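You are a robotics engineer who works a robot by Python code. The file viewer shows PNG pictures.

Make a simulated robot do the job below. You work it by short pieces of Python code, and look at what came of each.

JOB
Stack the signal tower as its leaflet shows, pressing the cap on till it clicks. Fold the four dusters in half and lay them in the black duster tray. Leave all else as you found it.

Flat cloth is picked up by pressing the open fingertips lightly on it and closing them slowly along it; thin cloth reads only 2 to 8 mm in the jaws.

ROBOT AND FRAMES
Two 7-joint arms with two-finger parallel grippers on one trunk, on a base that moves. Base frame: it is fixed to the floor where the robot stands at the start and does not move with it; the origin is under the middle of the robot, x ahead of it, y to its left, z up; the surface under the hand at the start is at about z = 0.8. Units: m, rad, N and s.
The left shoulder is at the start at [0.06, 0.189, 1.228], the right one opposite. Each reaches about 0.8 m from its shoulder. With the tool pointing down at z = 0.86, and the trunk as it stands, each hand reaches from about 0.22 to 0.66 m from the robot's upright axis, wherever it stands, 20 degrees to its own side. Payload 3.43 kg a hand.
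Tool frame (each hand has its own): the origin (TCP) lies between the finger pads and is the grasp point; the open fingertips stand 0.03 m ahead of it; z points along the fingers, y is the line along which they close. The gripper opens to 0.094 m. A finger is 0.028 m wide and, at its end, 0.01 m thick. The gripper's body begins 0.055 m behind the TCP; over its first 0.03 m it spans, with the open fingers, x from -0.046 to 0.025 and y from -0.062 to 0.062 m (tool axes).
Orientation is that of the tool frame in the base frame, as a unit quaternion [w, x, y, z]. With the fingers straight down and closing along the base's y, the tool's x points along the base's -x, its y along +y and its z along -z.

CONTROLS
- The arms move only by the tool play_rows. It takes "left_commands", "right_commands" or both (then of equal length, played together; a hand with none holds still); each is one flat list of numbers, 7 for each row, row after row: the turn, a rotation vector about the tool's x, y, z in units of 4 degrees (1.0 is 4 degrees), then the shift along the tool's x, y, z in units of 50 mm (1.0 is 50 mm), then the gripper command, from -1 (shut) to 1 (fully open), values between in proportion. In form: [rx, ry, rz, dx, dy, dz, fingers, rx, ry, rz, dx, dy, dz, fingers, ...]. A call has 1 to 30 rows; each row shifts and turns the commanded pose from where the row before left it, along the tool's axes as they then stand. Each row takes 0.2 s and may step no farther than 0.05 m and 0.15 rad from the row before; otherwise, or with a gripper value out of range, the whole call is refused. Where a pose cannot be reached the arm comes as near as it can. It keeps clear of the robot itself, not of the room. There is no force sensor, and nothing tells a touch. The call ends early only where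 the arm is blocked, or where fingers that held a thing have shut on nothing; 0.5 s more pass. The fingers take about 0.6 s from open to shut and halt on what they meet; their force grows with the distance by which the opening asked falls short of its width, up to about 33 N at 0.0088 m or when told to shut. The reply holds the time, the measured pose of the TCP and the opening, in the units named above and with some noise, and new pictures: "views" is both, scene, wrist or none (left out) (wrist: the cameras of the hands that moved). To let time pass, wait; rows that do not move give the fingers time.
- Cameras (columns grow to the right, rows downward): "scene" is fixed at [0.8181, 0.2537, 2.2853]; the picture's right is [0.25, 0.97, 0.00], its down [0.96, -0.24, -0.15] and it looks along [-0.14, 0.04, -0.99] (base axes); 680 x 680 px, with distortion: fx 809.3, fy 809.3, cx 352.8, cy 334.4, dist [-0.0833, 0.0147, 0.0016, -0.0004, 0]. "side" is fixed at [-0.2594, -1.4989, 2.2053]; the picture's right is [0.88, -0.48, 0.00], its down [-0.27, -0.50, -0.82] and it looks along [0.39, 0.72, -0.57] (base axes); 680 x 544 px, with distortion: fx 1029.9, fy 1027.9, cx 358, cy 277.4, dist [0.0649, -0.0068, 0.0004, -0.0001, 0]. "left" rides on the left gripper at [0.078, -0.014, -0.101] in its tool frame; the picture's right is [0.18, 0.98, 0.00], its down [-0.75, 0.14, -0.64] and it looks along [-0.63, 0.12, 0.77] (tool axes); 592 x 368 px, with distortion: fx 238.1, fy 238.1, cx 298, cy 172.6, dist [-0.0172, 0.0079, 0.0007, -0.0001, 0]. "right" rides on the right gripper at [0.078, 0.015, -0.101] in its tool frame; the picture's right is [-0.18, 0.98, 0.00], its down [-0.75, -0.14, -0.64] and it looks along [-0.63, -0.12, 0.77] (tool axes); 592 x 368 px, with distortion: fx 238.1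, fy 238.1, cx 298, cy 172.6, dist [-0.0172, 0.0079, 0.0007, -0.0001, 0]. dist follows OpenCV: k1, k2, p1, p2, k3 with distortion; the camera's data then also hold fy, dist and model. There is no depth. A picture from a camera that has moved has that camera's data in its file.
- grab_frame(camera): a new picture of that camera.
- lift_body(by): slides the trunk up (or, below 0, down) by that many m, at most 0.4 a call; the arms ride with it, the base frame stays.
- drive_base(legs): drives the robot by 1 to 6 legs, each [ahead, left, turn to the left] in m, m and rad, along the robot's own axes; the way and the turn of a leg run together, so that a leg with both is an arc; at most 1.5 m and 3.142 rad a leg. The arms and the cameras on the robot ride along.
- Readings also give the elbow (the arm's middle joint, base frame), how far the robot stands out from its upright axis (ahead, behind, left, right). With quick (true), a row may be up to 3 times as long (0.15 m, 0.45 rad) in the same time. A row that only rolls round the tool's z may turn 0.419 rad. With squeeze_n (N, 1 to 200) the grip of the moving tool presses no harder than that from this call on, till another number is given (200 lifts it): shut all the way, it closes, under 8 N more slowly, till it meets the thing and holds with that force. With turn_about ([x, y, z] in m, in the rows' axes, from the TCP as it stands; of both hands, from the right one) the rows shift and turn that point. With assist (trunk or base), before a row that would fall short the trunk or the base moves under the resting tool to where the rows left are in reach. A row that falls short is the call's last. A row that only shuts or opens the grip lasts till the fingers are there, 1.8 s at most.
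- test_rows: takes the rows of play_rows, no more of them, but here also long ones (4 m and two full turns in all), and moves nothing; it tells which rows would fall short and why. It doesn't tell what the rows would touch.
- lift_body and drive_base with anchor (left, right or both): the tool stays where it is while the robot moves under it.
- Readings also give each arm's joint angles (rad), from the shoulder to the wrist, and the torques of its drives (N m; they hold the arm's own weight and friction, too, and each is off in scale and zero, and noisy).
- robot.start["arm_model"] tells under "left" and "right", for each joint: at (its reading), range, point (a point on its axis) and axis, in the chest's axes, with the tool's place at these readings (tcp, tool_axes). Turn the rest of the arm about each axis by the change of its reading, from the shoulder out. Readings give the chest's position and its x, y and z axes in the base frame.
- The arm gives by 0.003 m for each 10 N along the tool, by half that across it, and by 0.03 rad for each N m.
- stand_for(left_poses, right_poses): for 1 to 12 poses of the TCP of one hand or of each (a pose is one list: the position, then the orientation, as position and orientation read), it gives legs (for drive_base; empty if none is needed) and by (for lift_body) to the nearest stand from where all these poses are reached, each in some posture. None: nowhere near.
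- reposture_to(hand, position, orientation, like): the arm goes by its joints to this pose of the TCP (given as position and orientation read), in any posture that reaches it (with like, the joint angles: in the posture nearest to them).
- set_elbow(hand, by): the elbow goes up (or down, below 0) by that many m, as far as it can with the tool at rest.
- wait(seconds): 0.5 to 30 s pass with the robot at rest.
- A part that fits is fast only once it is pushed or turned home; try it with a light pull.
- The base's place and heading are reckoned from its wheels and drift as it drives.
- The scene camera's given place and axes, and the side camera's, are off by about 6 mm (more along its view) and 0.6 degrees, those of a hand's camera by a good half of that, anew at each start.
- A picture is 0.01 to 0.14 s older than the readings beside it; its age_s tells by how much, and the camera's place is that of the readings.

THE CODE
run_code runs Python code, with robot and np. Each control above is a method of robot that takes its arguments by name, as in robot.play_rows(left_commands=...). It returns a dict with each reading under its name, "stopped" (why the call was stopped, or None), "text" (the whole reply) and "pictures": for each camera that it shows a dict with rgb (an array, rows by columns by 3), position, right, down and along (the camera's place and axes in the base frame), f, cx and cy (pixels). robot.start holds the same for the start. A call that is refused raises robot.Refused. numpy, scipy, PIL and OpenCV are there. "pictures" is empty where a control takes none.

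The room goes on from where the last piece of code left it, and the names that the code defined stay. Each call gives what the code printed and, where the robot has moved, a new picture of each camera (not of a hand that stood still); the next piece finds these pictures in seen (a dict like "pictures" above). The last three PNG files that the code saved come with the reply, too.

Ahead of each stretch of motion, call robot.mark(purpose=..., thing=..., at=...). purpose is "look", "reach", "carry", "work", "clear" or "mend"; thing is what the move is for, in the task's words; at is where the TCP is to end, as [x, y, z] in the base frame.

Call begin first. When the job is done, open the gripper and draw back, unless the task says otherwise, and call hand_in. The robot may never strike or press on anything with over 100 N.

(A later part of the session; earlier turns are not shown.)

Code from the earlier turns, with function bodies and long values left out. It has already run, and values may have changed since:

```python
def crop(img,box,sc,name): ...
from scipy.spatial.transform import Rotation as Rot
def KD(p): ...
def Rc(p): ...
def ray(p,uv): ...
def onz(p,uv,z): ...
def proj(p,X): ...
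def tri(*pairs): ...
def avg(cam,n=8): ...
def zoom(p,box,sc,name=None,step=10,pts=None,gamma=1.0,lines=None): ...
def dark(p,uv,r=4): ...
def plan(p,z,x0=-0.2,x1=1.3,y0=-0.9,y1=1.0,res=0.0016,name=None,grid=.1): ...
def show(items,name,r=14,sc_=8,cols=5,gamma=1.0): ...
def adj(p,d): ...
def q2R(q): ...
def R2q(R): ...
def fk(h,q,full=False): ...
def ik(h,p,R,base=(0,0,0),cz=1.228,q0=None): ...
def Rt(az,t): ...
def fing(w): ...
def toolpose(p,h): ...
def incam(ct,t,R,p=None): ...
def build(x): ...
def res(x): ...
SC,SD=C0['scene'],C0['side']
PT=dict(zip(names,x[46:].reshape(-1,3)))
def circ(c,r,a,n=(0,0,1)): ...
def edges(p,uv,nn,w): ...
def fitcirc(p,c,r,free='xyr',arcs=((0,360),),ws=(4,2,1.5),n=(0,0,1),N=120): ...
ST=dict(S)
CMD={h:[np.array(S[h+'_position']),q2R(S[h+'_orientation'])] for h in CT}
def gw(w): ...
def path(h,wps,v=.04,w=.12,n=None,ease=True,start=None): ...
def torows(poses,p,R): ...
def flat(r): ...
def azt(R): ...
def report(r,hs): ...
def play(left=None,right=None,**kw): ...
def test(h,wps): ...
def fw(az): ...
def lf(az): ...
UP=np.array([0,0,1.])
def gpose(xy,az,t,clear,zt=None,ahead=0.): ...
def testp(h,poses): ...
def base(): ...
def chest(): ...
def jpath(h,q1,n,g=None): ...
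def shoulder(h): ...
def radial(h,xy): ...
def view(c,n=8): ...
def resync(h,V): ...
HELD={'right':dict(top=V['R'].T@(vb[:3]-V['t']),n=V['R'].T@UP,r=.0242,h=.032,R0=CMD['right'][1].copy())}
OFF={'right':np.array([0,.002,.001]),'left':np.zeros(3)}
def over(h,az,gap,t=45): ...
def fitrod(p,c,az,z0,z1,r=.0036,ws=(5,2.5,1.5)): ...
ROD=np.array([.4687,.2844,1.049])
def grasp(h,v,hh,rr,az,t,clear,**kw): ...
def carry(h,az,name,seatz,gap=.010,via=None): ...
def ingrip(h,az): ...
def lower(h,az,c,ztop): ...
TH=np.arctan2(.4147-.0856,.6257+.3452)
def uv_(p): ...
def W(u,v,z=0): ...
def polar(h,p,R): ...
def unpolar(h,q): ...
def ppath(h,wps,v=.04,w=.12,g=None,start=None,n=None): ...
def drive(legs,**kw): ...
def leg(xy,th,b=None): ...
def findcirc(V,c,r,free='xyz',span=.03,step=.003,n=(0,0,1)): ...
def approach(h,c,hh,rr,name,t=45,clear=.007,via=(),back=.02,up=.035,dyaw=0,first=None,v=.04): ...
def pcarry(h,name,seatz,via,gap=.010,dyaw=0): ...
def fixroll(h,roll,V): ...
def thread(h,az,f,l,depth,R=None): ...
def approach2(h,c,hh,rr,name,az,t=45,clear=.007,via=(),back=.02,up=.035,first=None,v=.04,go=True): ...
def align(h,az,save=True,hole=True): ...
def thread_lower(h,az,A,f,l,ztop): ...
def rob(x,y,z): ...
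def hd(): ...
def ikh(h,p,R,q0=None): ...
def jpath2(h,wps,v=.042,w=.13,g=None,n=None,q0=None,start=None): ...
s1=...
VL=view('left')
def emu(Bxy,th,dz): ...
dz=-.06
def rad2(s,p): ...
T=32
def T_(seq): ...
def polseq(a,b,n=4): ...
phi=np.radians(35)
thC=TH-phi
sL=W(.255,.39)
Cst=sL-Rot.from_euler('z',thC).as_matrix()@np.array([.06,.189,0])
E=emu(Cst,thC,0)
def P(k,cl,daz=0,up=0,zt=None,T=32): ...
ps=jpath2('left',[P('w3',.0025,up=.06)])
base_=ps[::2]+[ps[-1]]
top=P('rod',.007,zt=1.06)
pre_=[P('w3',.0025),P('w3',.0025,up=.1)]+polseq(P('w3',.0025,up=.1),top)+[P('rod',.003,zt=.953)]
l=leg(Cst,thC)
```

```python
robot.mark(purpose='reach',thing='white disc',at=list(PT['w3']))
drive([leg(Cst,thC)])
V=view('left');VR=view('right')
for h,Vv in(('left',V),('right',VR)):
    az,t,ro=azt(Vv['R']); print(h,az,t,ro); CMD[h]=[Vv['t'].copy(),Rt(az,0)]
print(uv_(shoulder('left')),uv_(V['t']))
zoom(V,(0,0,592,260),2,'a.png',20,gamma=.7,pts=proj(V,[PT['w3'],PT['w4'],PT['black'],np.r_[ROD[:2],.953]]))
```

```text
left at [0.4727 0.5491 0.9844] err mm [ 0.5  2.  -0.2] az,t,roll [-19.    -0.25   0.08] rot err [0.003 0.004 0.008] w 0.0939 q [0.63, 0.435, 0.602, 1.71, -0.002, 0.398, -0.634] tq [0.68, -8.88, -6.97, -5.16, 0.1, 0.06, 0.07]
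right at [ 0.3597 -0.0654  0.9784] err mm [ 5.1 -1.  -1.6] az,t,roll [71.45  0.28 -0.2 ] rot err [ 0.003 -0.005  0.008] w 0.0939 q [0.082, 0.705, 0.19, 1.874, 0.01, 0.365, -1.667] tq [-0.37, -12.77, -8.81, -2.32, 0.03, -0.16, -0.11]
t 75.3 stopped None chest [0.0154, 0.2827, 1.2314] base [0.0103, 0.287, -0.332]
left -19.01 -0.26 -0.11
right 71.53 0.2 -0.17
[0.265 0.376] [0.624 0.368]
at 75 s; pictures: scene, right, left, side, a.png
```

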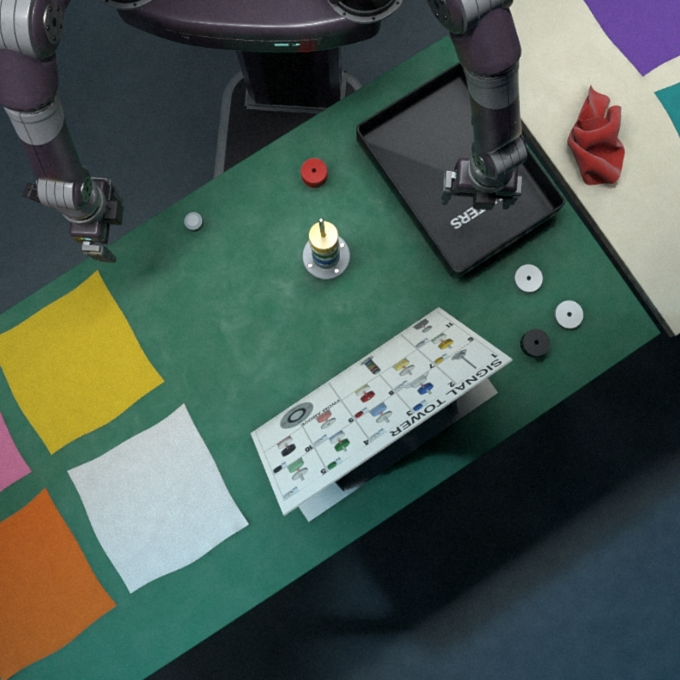

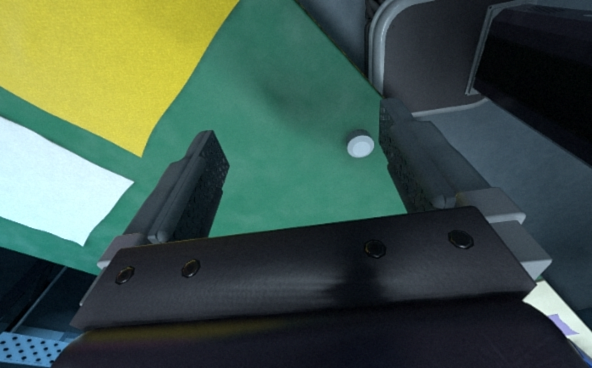

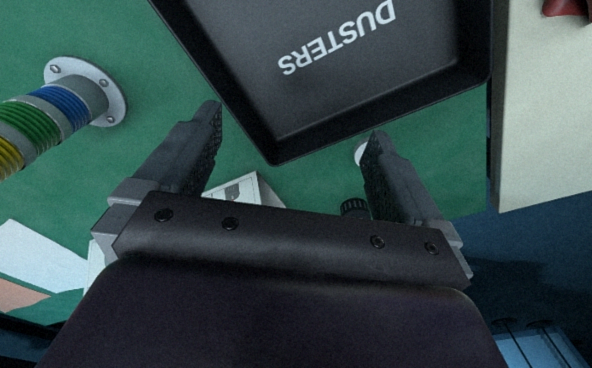

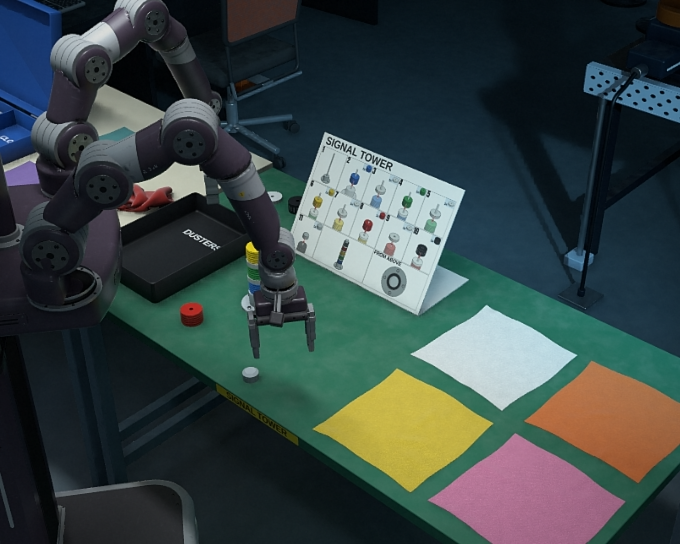

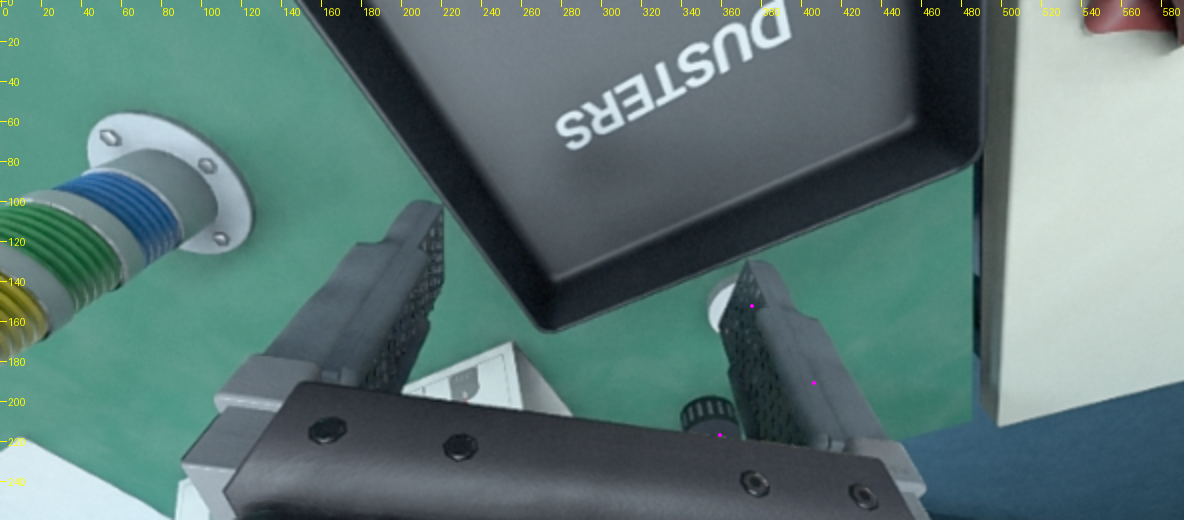

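```python
vf,m,n,e=findcirc(V,np.array([.4683,.2841,.801]),.0444,free='xy',span=.02); print('flange',vf,m,n,vf[:2]-[.4683,.2841])
vc,m,n,e=findcirc(VR,np.array([.3423,.0559,.8114]),.0171,free='xy',span=.02); print('cap',vc,m,n,vc[:2]-[.3423,.0559])
OFF['left']=np.r_[vf[:2]-[.4683,.2841],-.001]
def japproach(h,c,hh,rr,name,t,clear,via=(),back=.02,up=.035,dyaw=0,first=None,g=None,go=True,span=.009,jv=.042):
    az=radial(h,c)+dyaw; gp,Rg=gpose(c,az,t,clear,zt=c[2]-hh); pre=gp-fw(az)*back+UP*up
    ps=list(first or [])
    ps+=jpath2(h,(via(pre,Rg) if callable(via) else list(via))+[(pre,Rg)],start=ps[-1] if ps else None,g=g,v=jv)
    print([(tuple(uv_(p[0])),round(p[0][2],3)) for p in ps])
    txt=testp(h,ps[:29]+[(gp,Rg,1)]); print(txt,len(ps))
    if not txt.startswith('every') or not go: return None,az
    robot.mark(purpose='reach',thing=name,at=list(gp))
    play(**{h:ps})
    V=view(h); v,m,n,e=findcirc(V,c,rr,span=span,step=.0015); print('part',v,round(m,2),n,'off',v[:3]-c)
    u=proj(V,v[:3]); zoom(V,(int(u[0])-90,max(0,int(u[1])-90),int(u[0])+90,int(u[1])+50),5,'a.png',10,pts=e,gamma=.7)
    CMD[h][0]=V['t'].copy()
    return v,az
v,a1=japproach('left',PT['w3']+OFF['left'],.011,.0263,'white disc',32,.0025,back=.003,up=.055,go=False)
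```

```text
flange [0.4699 0.2815 0.801  0.0444] 0.0655257744019711 98 [ 0.0016 -0.0026]
cap [0.3361 0.0623 0.8114 0.0171] 0.09490008130298894 120 [-0.0062  0.0064]
q [ 0.72  0.89  0.65  1.3  -0.01 -0.25  0.01]
[((0.637, 0.37), 0.977), ((0.659, 0.374), 0.963), ((0.68, 0.379), 0.949), ((0.7, 0.384), 0.936), ((0.718, 0.39), 0.923), ((0.736, 0.396), 0.911), ((0.752, 0.402), 0.9), ((0.766, 0.408), 0.889), ((0.772, 0.411), 0.884)]
every row is in reach 9
at 75 s; pictures: scene, side
```

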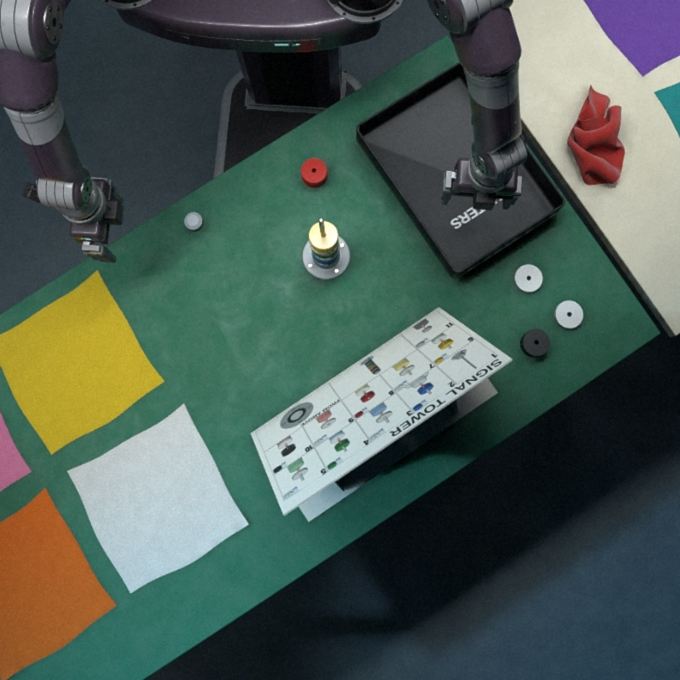

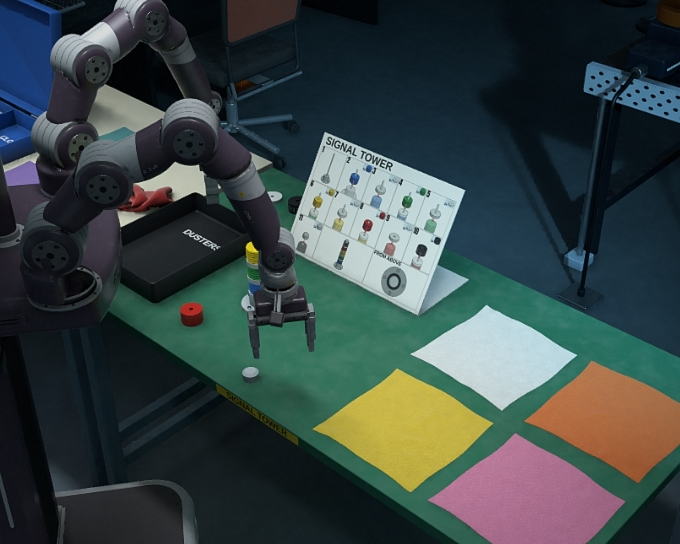

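```python
v,a1=japproach('left',PT['w3']+OFF['left'],.011,.0263,'white disc',32,.0025,back=.003,up=.055)
V=view('left'); print(V['t'],azt(V['R']))
```

```text
q [ 0.72  0.89  0.65  1.3  -0.01 -0.25  0.01]
[((0.637, 0.37), 0.977), ((0.659, 0.374), 0.963), ((0.68, 0.379), 0.949), ((0.7, 0.384), 0.936), ((0.718, 0.39), 0.923), ((0.736, 0.396), 0.911), ((0.752, 0.402), 0.9), ((0.766, 0.408), 0.889), ((0.772, 0.411), 0.884)]
every row is in reach 9
left at [0.5966 0.6391 0.8824] err mm [-2.5  1.9 -1.7] az,t,roll [22.73 31.53  0.3 ] rot err [0.002 0.01  0.   ] w 0.0939 q [0.723, 0.859, 0.688, 1.279, 0.014, -0.237, -0.014] tq [0.71, -12.0, -7.3, -5.24, 0.04, -0.66, 0.1]
t 77.6 stopped None chest [0.0149, 0.2847, 1.2312] base [0.0104, 0.2869, -0.33]
part [0.6112 0.6392 0.805  0.0263] 0.07 115 off [ 0.0052 -0.0009  0.    ]
[0.5974 0.639  0.8828] (22.69, 31.53, 0.14)
at 78 s; pictures: scene, left, side, a.png
```

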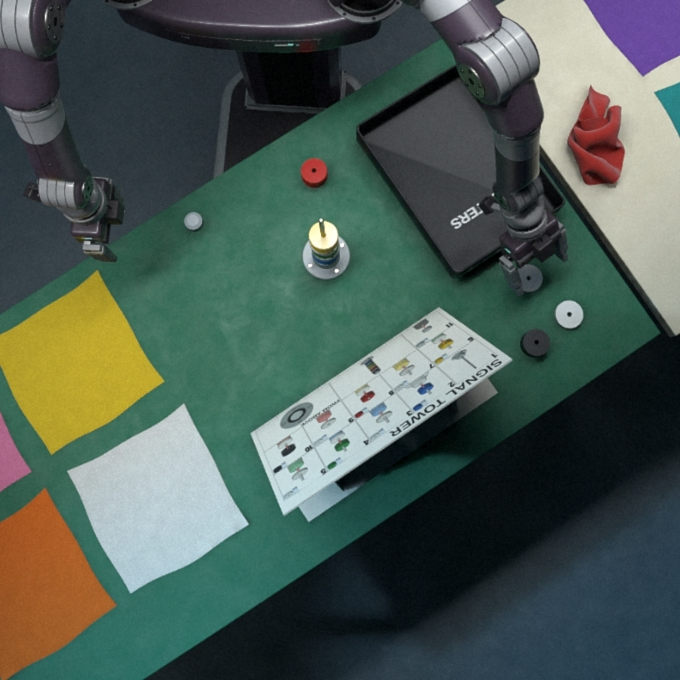

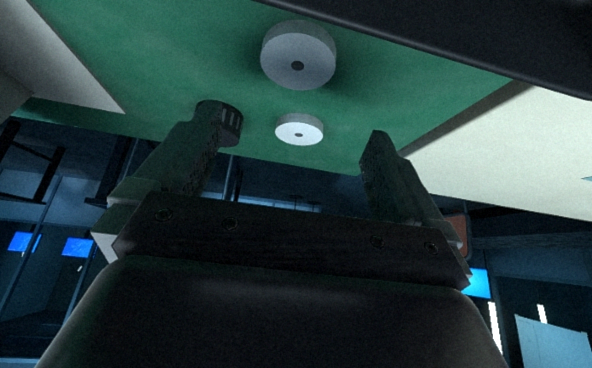

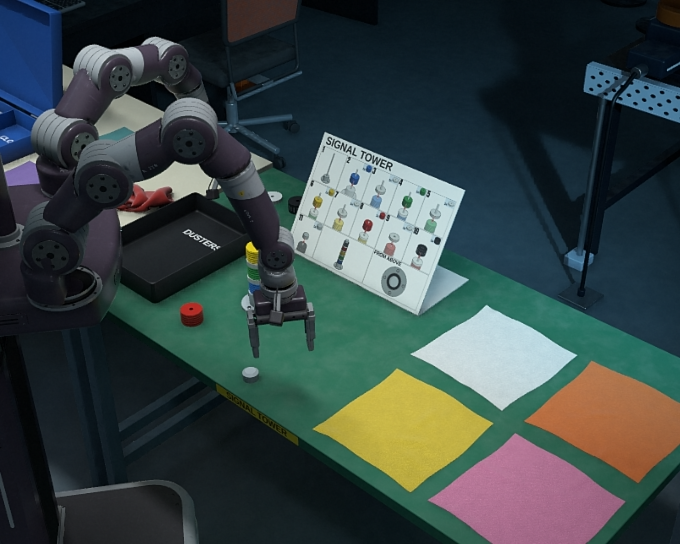

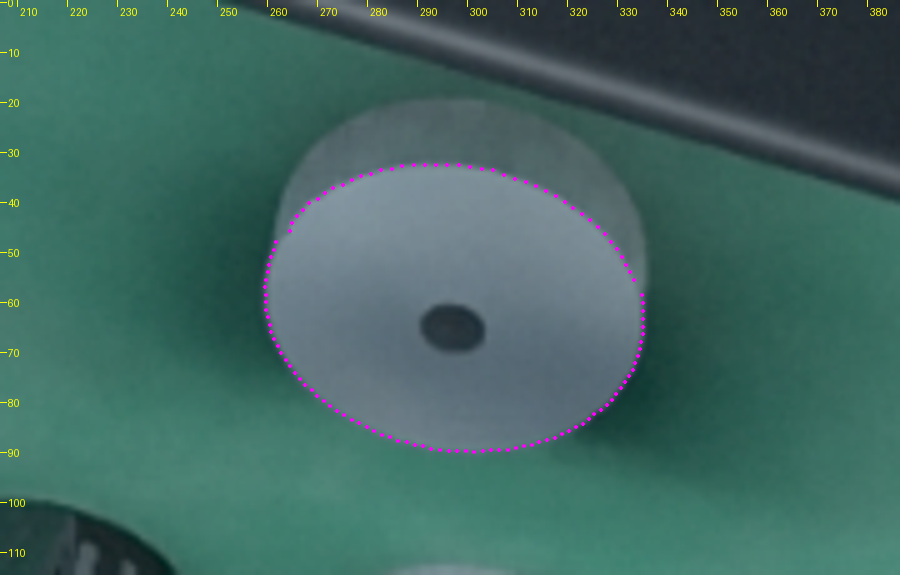

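```python
CMD['left'][1]=Rt(azt(CMD['left'][1])[0],31.7)
def grasp2(h,v,hh,rr,az,t,clear,**kw):
    g,Rg=gpose(v[:2],az,t,clear,zt=v[2]-hh)
    ps=path(h,[(g,Rg)],v=.025)
    r=play(**{h:ps+[(g,Rg,-1.)]},**kw)
    V=view(h); tp=V['R'].T@(v[:3]-V['t']); print('predicted in tool',tp); tp[1]=0
    HELD[h]=dict(top=tp,n=V['R'].T@UP,r=rr,h=hh,t=t)
grasp2('left',v,.011,.0263,a1,32,.0025)
```

```text
left at [0.6062 0.6374 0.8295] err mm [-0.9 -0.1  0.4] az,t,roll [22.73 31.89  0.23] rot err [0.003 0.003 0.   ] w 0.0493 q [0.71, 1.054, 0.66, 1.127, 0.033, -0.258, -0.021] tq [-0.16, -12.1, -7.33, -5.09, 0.12, -0.62, 0.01]
t 81.1 stopped None chest [0.0151, 0.2849, 1.2312] base [0.0104, 0.2869, -0.33]
predicted in tool [0.0095 0.     0.0241]
at 81 s; pictures: scene, left, side
```

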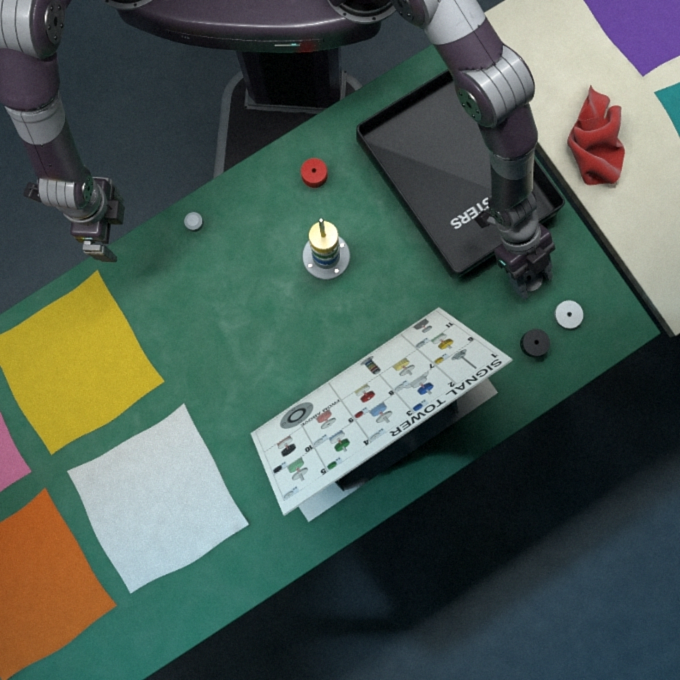

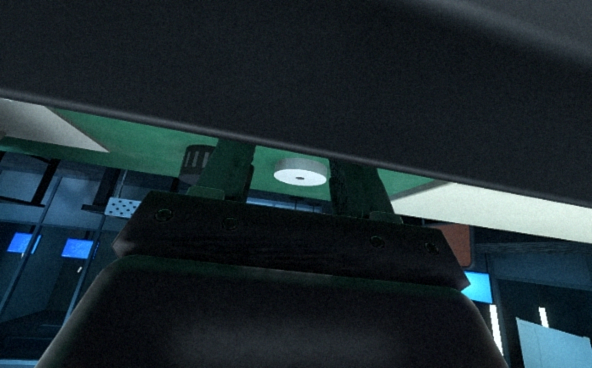

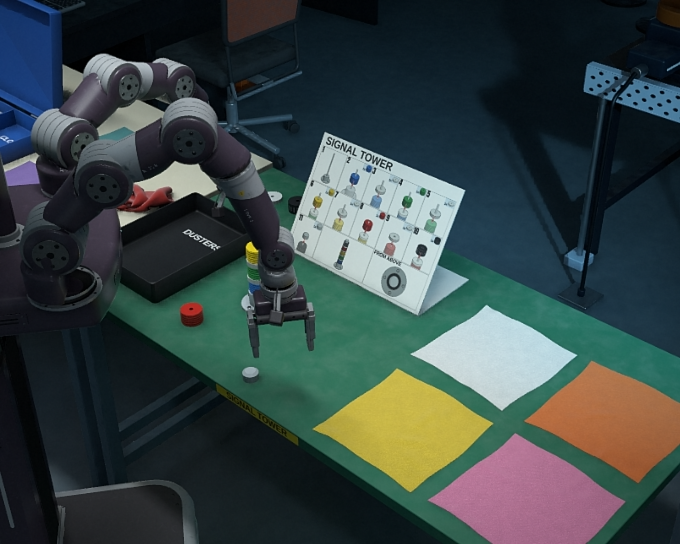

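```python
A,a2=pcarry('left','white disc',.953,lambda q0,q1:[q0+[0,0,.075,0,0],(.43,q0[1]+.35*(q1[1]-q0[1]),q1[2]-.02,32,0)],gap=.014)
```

```text
[((0.78, 0.409), 0.853), ((0.78, 0.409), 0.894), ((0.777, 0.405), 0.931), ((0.767, 0.389), 0.969), ((0.75, 0.364), 1.006), ((0.729, 0.336), 1.038), ((0.706, 0.307), 1.063), ((0.685, 0.281), 1.077), ((0.665, 0.253), 1.083), ((0.642, 0.223), 1.088), ((0.615, 0.192), 1.092), ((0.584, 0.161), 1.095), ((0.549, 0.132), 1.097), ((0.532, 0.12), 1.097)]
every row is in reach
left at [0.4638 0.2831 1.0971] err mm [-1.4 -1.   0.1] az,t,roll [-25.23  32.13   0.43] rot err [ 0.006 -0.005  0.004] w 0.0493 q [-0.131, -0.01, 0.611, 2.119, 0.105, -0.14, -0.094] tq [-0.53, -6.28, -6.38, -6.22, 0.15, -0.6, -0.01]
t 84.4 stopped None chest [0.0144, 0.2836, 1.2333] base [0.0104, 0.2869, -0.33]
hand: top [0.4691 0.2816 1.0734] moved in grip [0.1 0.7 0.7] 0.16 98 lean deg [-0.44 -0.09]
scene: rim [0.465  0.2877 1.0744 0.0263] 0.25 63
scene: hole [0.4654 0.2882 1.0744 0.0044] 0.11 40
scene says move: fwd 3.7 left -1.8 mm gap 15.9
hand says move: left -1.6 mm rod r 0.0037 0.18
at 84 s; pictures: scene, left, side, a.png
```

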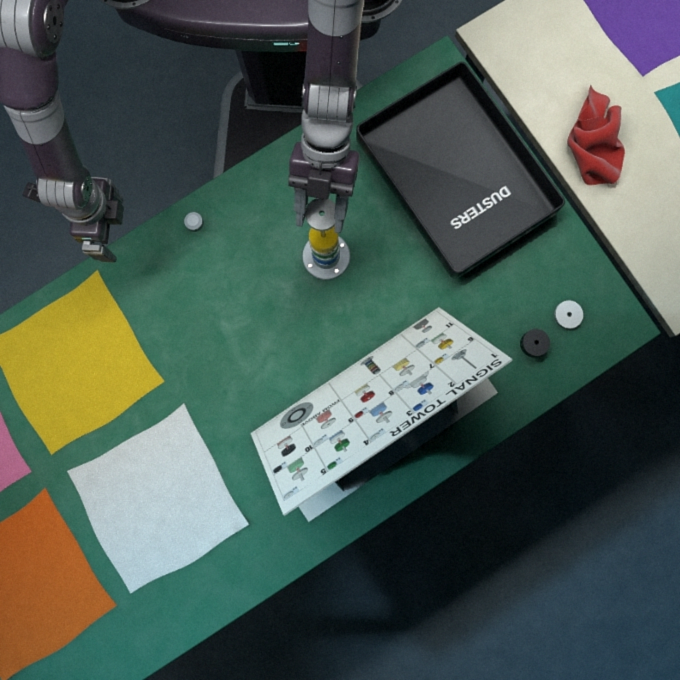

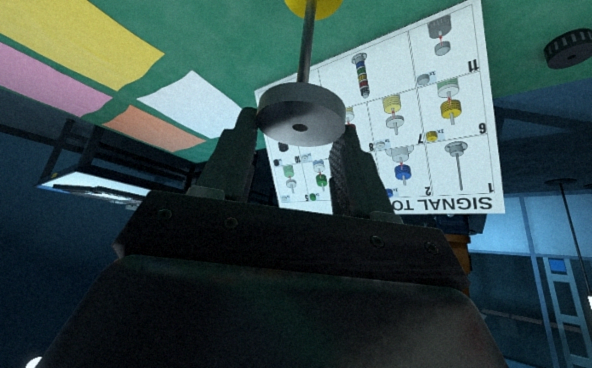

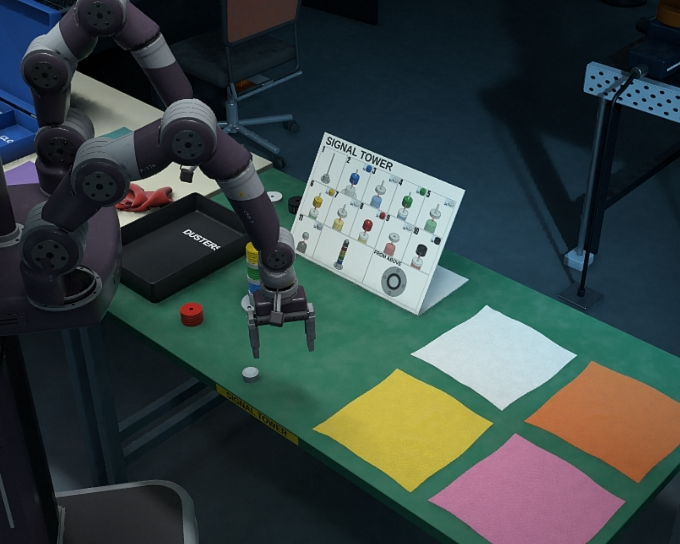

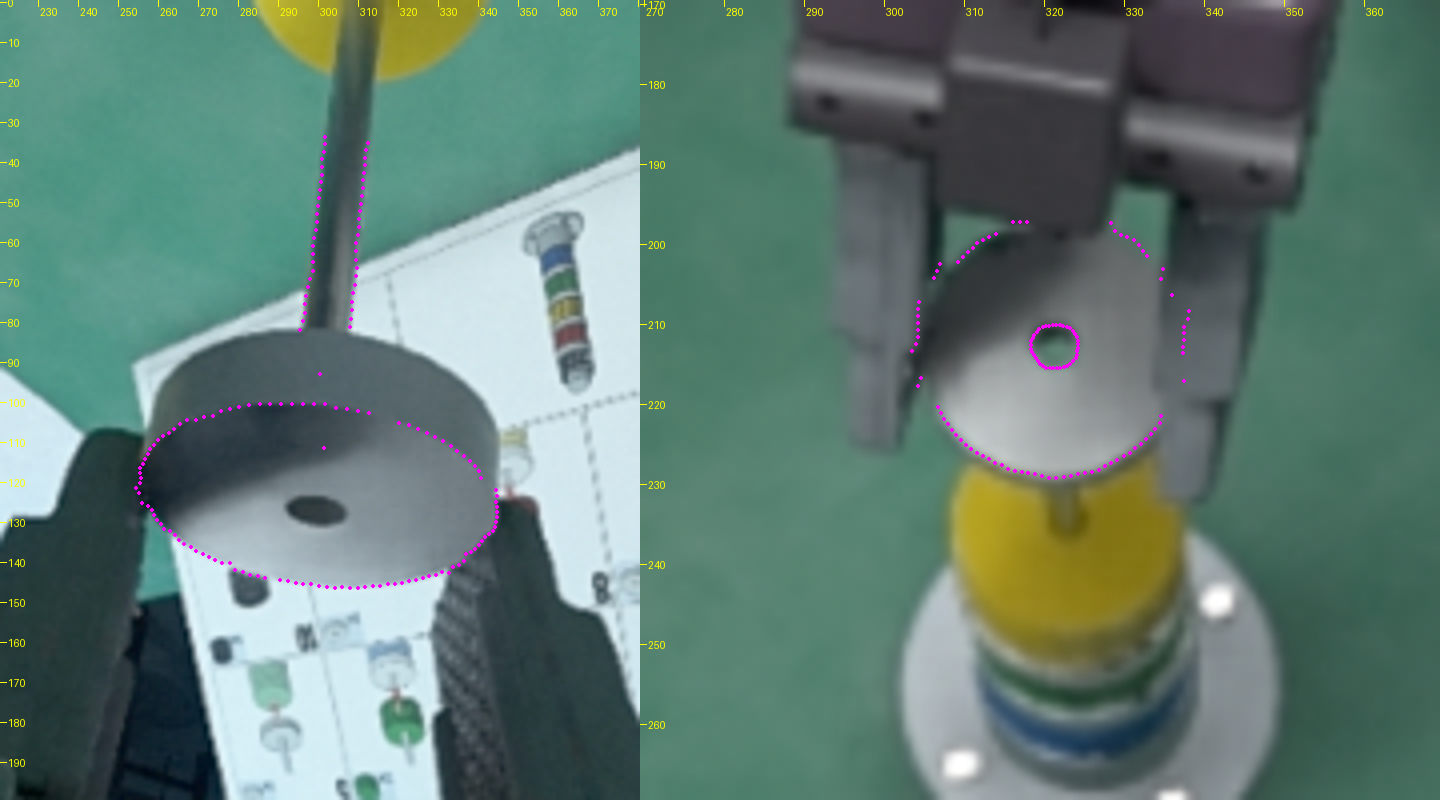

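```python
OFF['left']=np.r_[A['b'][:2]+fw(a2)[:2]*.0037-lf(a2)[:2]*.0017-ROD[:2],-.001]; print(OFF['left'])
c,ok=thread_lower('left',a2,A,.0037,-.0017,.9640)
```

```text
[ 0.0039 -0.0062 -0.001 ]
left at [0.4665 0.2801 1.062 ] err mm [-1.3 -0.9 -0.1] az,t,roll [-25.4   32.07   0.33] rot err [ 0.005 -0.004  0.001] w 0.0493 q [-0.138, 0.079, 0.682, 2.068, 0.072, -0.248, -0.054] tq [-0.21, -6.67, -6.42, -5.11, -0.06, -0.77, 0.09]
t 86.2 stopped None chest [0.0145, 0.2838, 1.2333] base [0.0104, 0.2869, -0.33]
top [0.4718 0.2782 1.0382] moved in grip [-0.1 -0.   0. ] 0.14 92
left at [0.4665 0.2806 0.9888] err mm [-1.3 -0.4  0.9] az,t,roll [-25.29  32.19   0.33] rot err [ 0.004 -0.005  0.003] w 0.0493 q [-0.133, 0.279, 0.813, 1.946, 0.031, -0.461, -0.016] tq [0.02, -7.9, -6.44, -3.6, 0.16, -0.73, -0.02]
t 87.9 stopped None chest [0.0145, 0.2836, 1.2333] base [0.0104, 0.2869, -0.332]
top [0.4718 0.279  0.965 ] moved in grip [-0.1  0.   0.1] 0.16 90
at 88 s; pictures: scene, left, side, a.png
```

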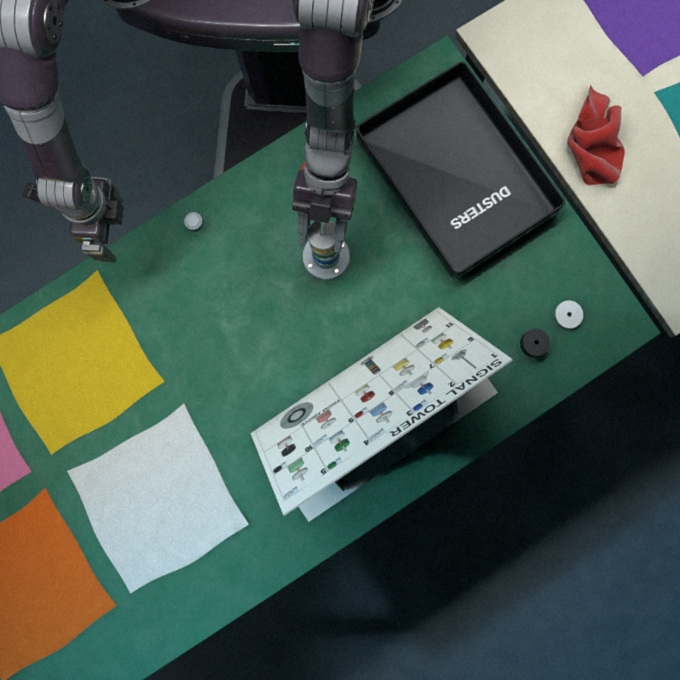

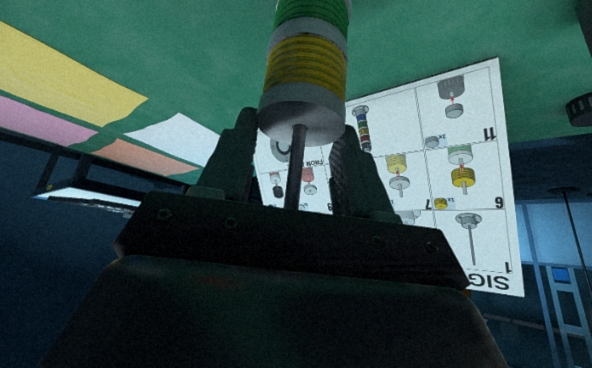

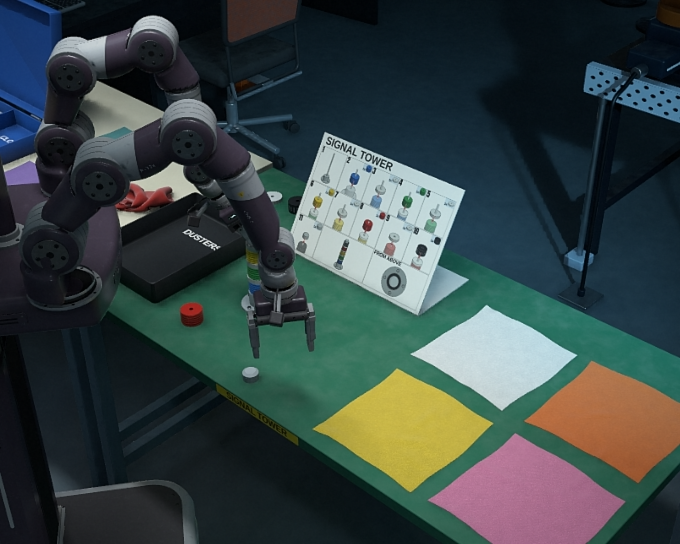

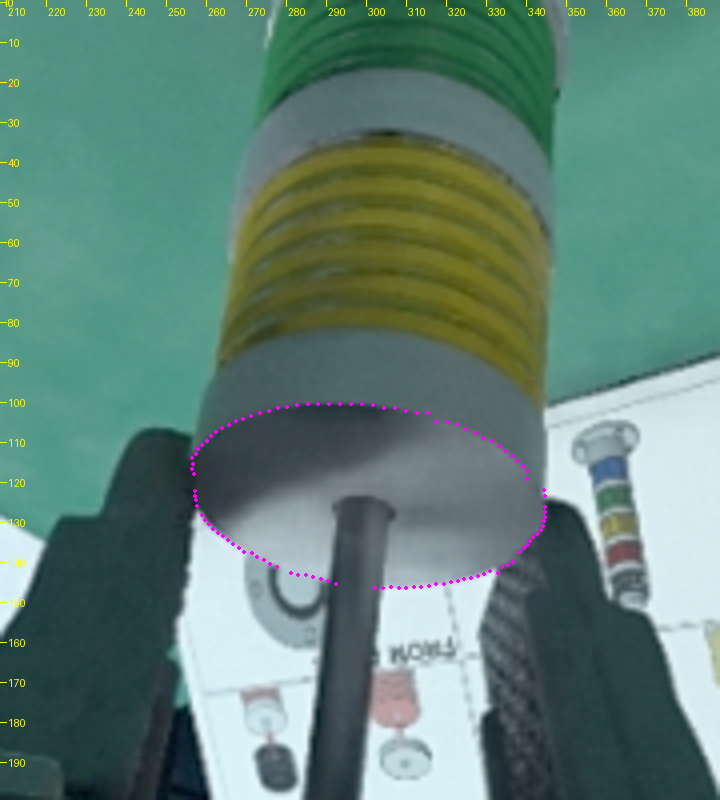

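```python
p1,R1=CMD['left']
play(left=[(p1,R1,1.)]); c=ingrip('left',a2)
cR=PT['red']+OFF['left']
v,a1=japproach('left',cR,.032,.0242,'red module',28,.009,via=[(p1-fw(a2)*.06,R1)],dyaw=-30,back=.01,up=.04,go=False)
```

```text
left at [0.4664 0.2804 0.989 ] err mm [-1.4 -0.6  1.1] az,t,roll [-25.27  32.05   0.29] rot err [ 0.004 -0.003  0.003] w 0.0939 q [-0.134, 0.278, 0.813, 1.946, 0.035, -0.457, -0.017] tq [-0.02, -7.78, -6.3, -3.6, 0.02, -0.65, 0.06]
t 88.7 stopped None chest [0.0145, 0.2837, 1.2333] base [0.0104, 0.2869, -0.33]
top [0.4718 0.2791 0.9642] moved in grip [ 0.   0.3 -0.9] 0.2 105
q [ 0.01  0.53  1.17  1.88 -0.52 -0.83 -0.46]
[((0.52, 0.129), 0.989), ((0.497, 0.151), 0.99), ((0.488, 0.16), 0.986), ((0.482, 0.165), 0.979), ((0.475, 0.17), 0.972), ((0.466, 0.173), 0.964), ((0.457, 0.177), 0.953), ((0.445, 0.179), 0.941), ((0.432, 0.182), 0.926), ((0.417, 0.185), 0.908), ((0.399, 0.189), 0.887), ((0.39, 0.191), 0.876)]
every row is in reach 12
at 89 s; pictures: scene, left, side, a.png
```

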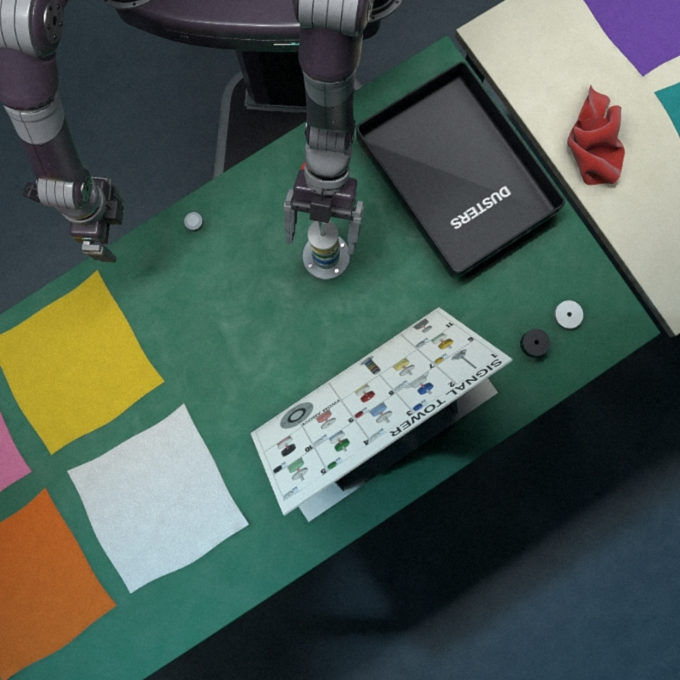

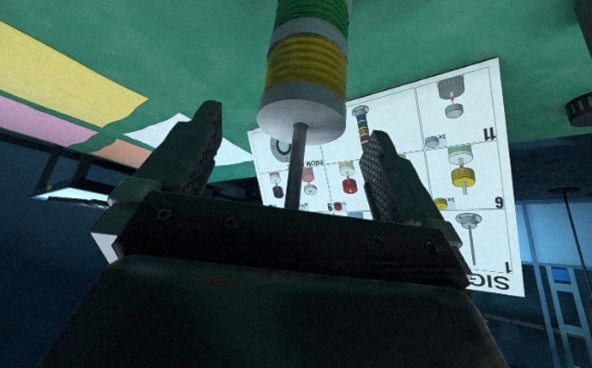

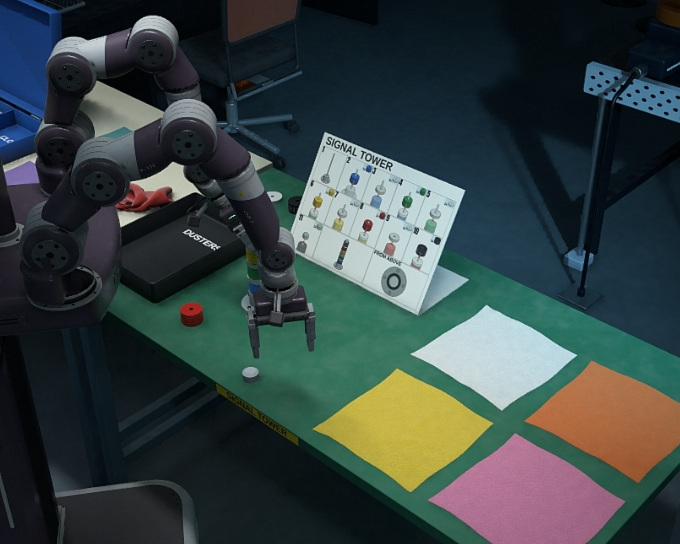

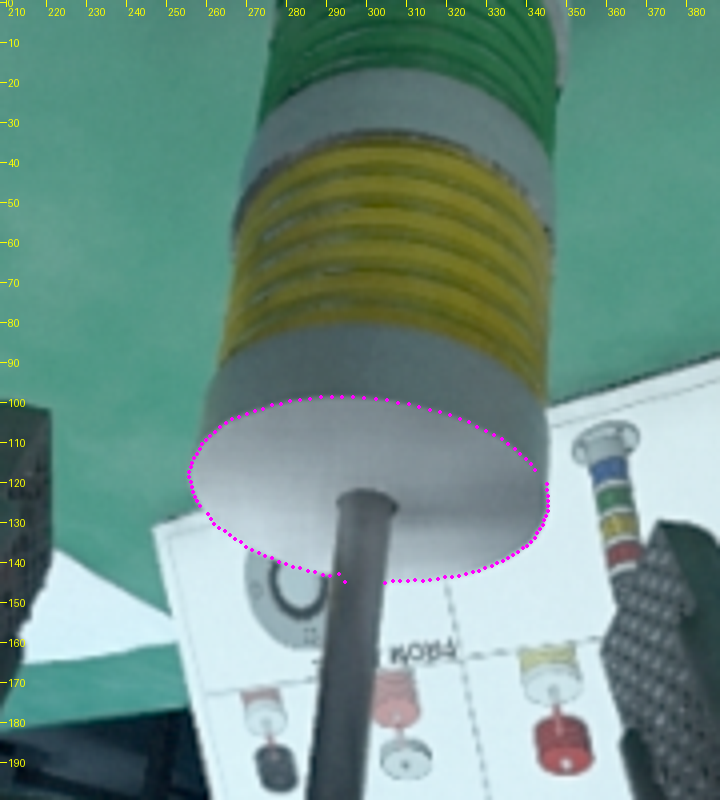

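```python
OFF['left'][2]=0.
v,a1=japproach('left',cR,.032,.0242,'red module',28,.009,via=[(p1-fw(a2)*.06,R1)],dyaw=-30,back=.01,up=.04)
```

```text
q [ 0.01  0.53  1.17  1.88 -0.52 -0.83 -0.46]
[((0.52, 0.129), 0.989), ((0.497, 0.151), 0.99), ((0.488, 0.16), 0.986), ((0.482, 0.165), 0.979), ((0.475, 0.17), 0.972), ((0.466, 0.173), 0.964), ((0.457, 0.177), 0.953), ((0.445, 0.179), 0.941), ((0.432, 0.182), 0.926), ((0.417, 0.185), 0.908), ((0.399, 0.189), 0.887), ((0.39, 0.191), 0.876)]
every row is in reach 12
left at [0.3069 0.3066 0.8773] err mm [-0.7  0.3  1.3] az,t,roll [-69.    27.89   0.07] rot err [ 0.002 -0.001 -0.001] w 0.0939 q [0.0, 0.51, 1.18, 1.887, -0.506, -0.831, -0.457] tq [-0.29, -6.62, -3.43, 1.45, -0.06, -0.41, 0.06]
t 91.6 stopped None chest [0.0143, 0.2839, 1.2333] base [0.0104, 0.2869, -0.33]
part [0.3066 0.2966 0.8295 0.0242] 0.16 106 off [-0.0054  0.0016  0.0034]
at 92 s; pictures: scene, left, side, a.png
```

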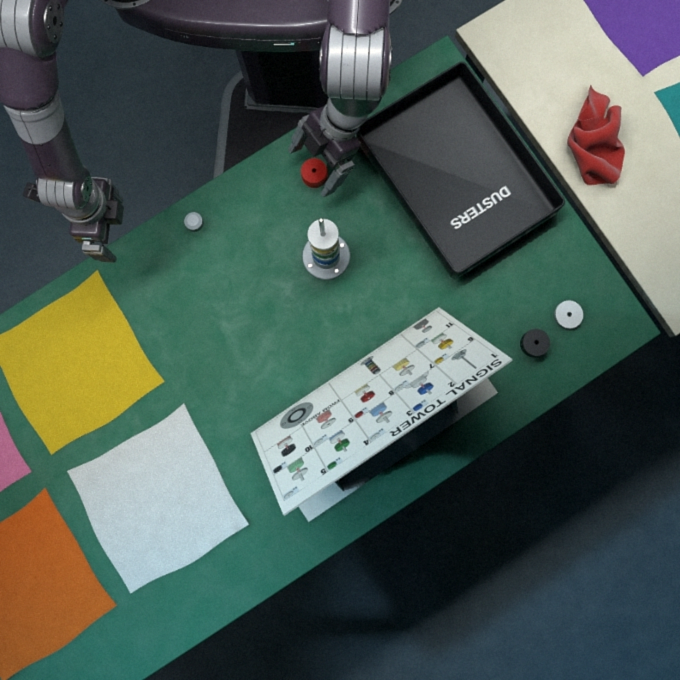

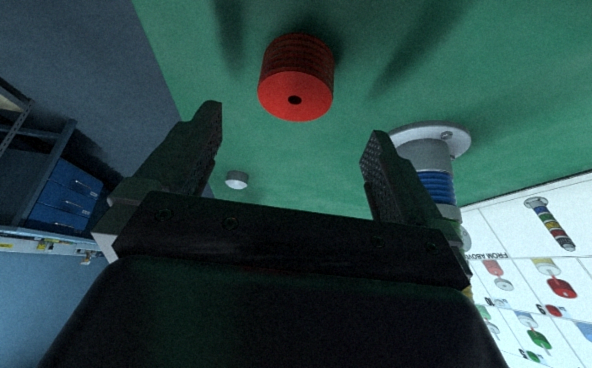

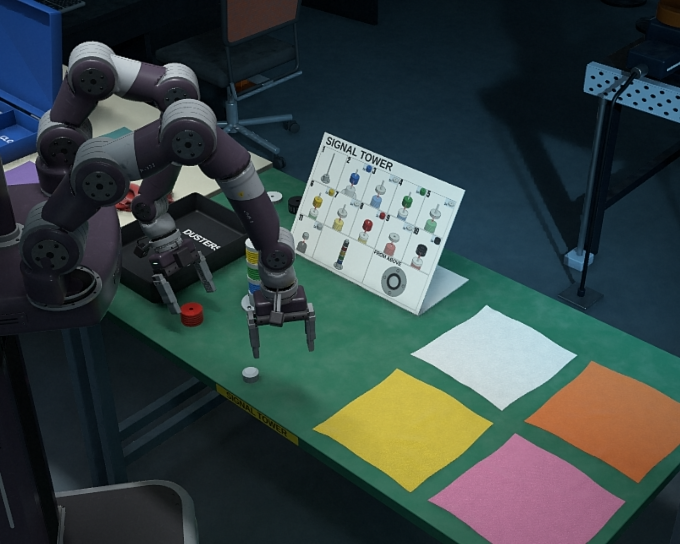

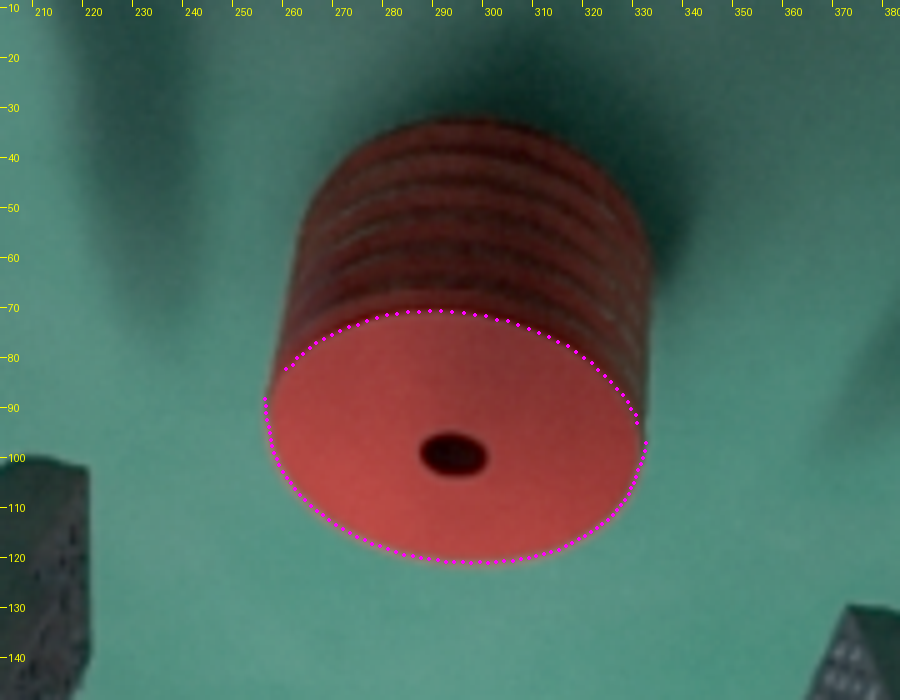

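```python
grasp('left',v,.032,.0242,a1,28,.009)
if .045<ST['left_gripper_width']<.053:
    A,a2=pcarry('left','red module',.964,lambda q0,q1:[q0+[0.002,0,.06,0,0],(.285,q0[1]+.35*(q1[1]-q0[1]),q1[2]-.03,28,-10)],gap=.011)
```

```text
left at [0.3048 0.2993 0.8381] err mm [-1.1  0.7 -1.2] az,t,roll [-68.81  27.91   0.19] rot err [ 0.003 -0.003  0.002] w 0.0493 q [-0.052, 0.663, 1.216, 1.726, -0.463, -0.867, -0.449] tq [-0.16, -6.34, -2.43, 1.6, -0.17, -0.21, 0.01]
t 93.7 stopped None chest [0.0144, 0.2838, 1.2333] base [0.0104, 0.2869, -0.33]
[0.3064 0.2967 0.8297 0.0242] 0.21 99 in tool [0.0027 0.0002 0.0095]
[((0.386, 0.184), 0.861), ((0.387, 0.183), 0.901), ((0.391, 0.179), 0.943), ((0.399, 0.173), 0.987), ((0.411, 0.164), 1.028), ((0.427, 0.154), 1.059), ((0.445, 0.144), 1.077), ((0.475, 0.131), 1.091), ((0.515, 0.118), 1.099), ((0.535, 0.114), 1.1)]
every row is in reach
left at [0.4688 0.2799 1.0991] err mm [-1.1  0.7 -1. ] az,t,roll [-25.77  28.18  -0.09] rot err [-0.003 -0.002 -0.003] w 0.0491 q [-0.124, 0.044, 0.524, 2.093, -0.082, -0.01, 0.084] tq [0.45, -6.73, -6.7, -6.44, -0.03, -0.7, 0.0]
t 96.2 stopped None chest [0.0144, 0.2843, 1.2298] base [0.0104, 0.2869, -0.33]
hand: top [0.4712 0.2789 1.0902] moved in grip [-0.4  0.   0. ] 0.31 74 lean deg [-0.07  0.38]
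scene: rim [0.4705 0.2836 1.0902 0.0242] 0.18 56
scene: hole [0.4704 0.284  1.0902 0.0044] 0.14 27
scene says move: fwd -2.8 left -0.1 mm gap 10.7
hand says move: left -0.2 mm rod r 0.0037 0.17
at 96 s; pictures: scene, left, side, a.png
```

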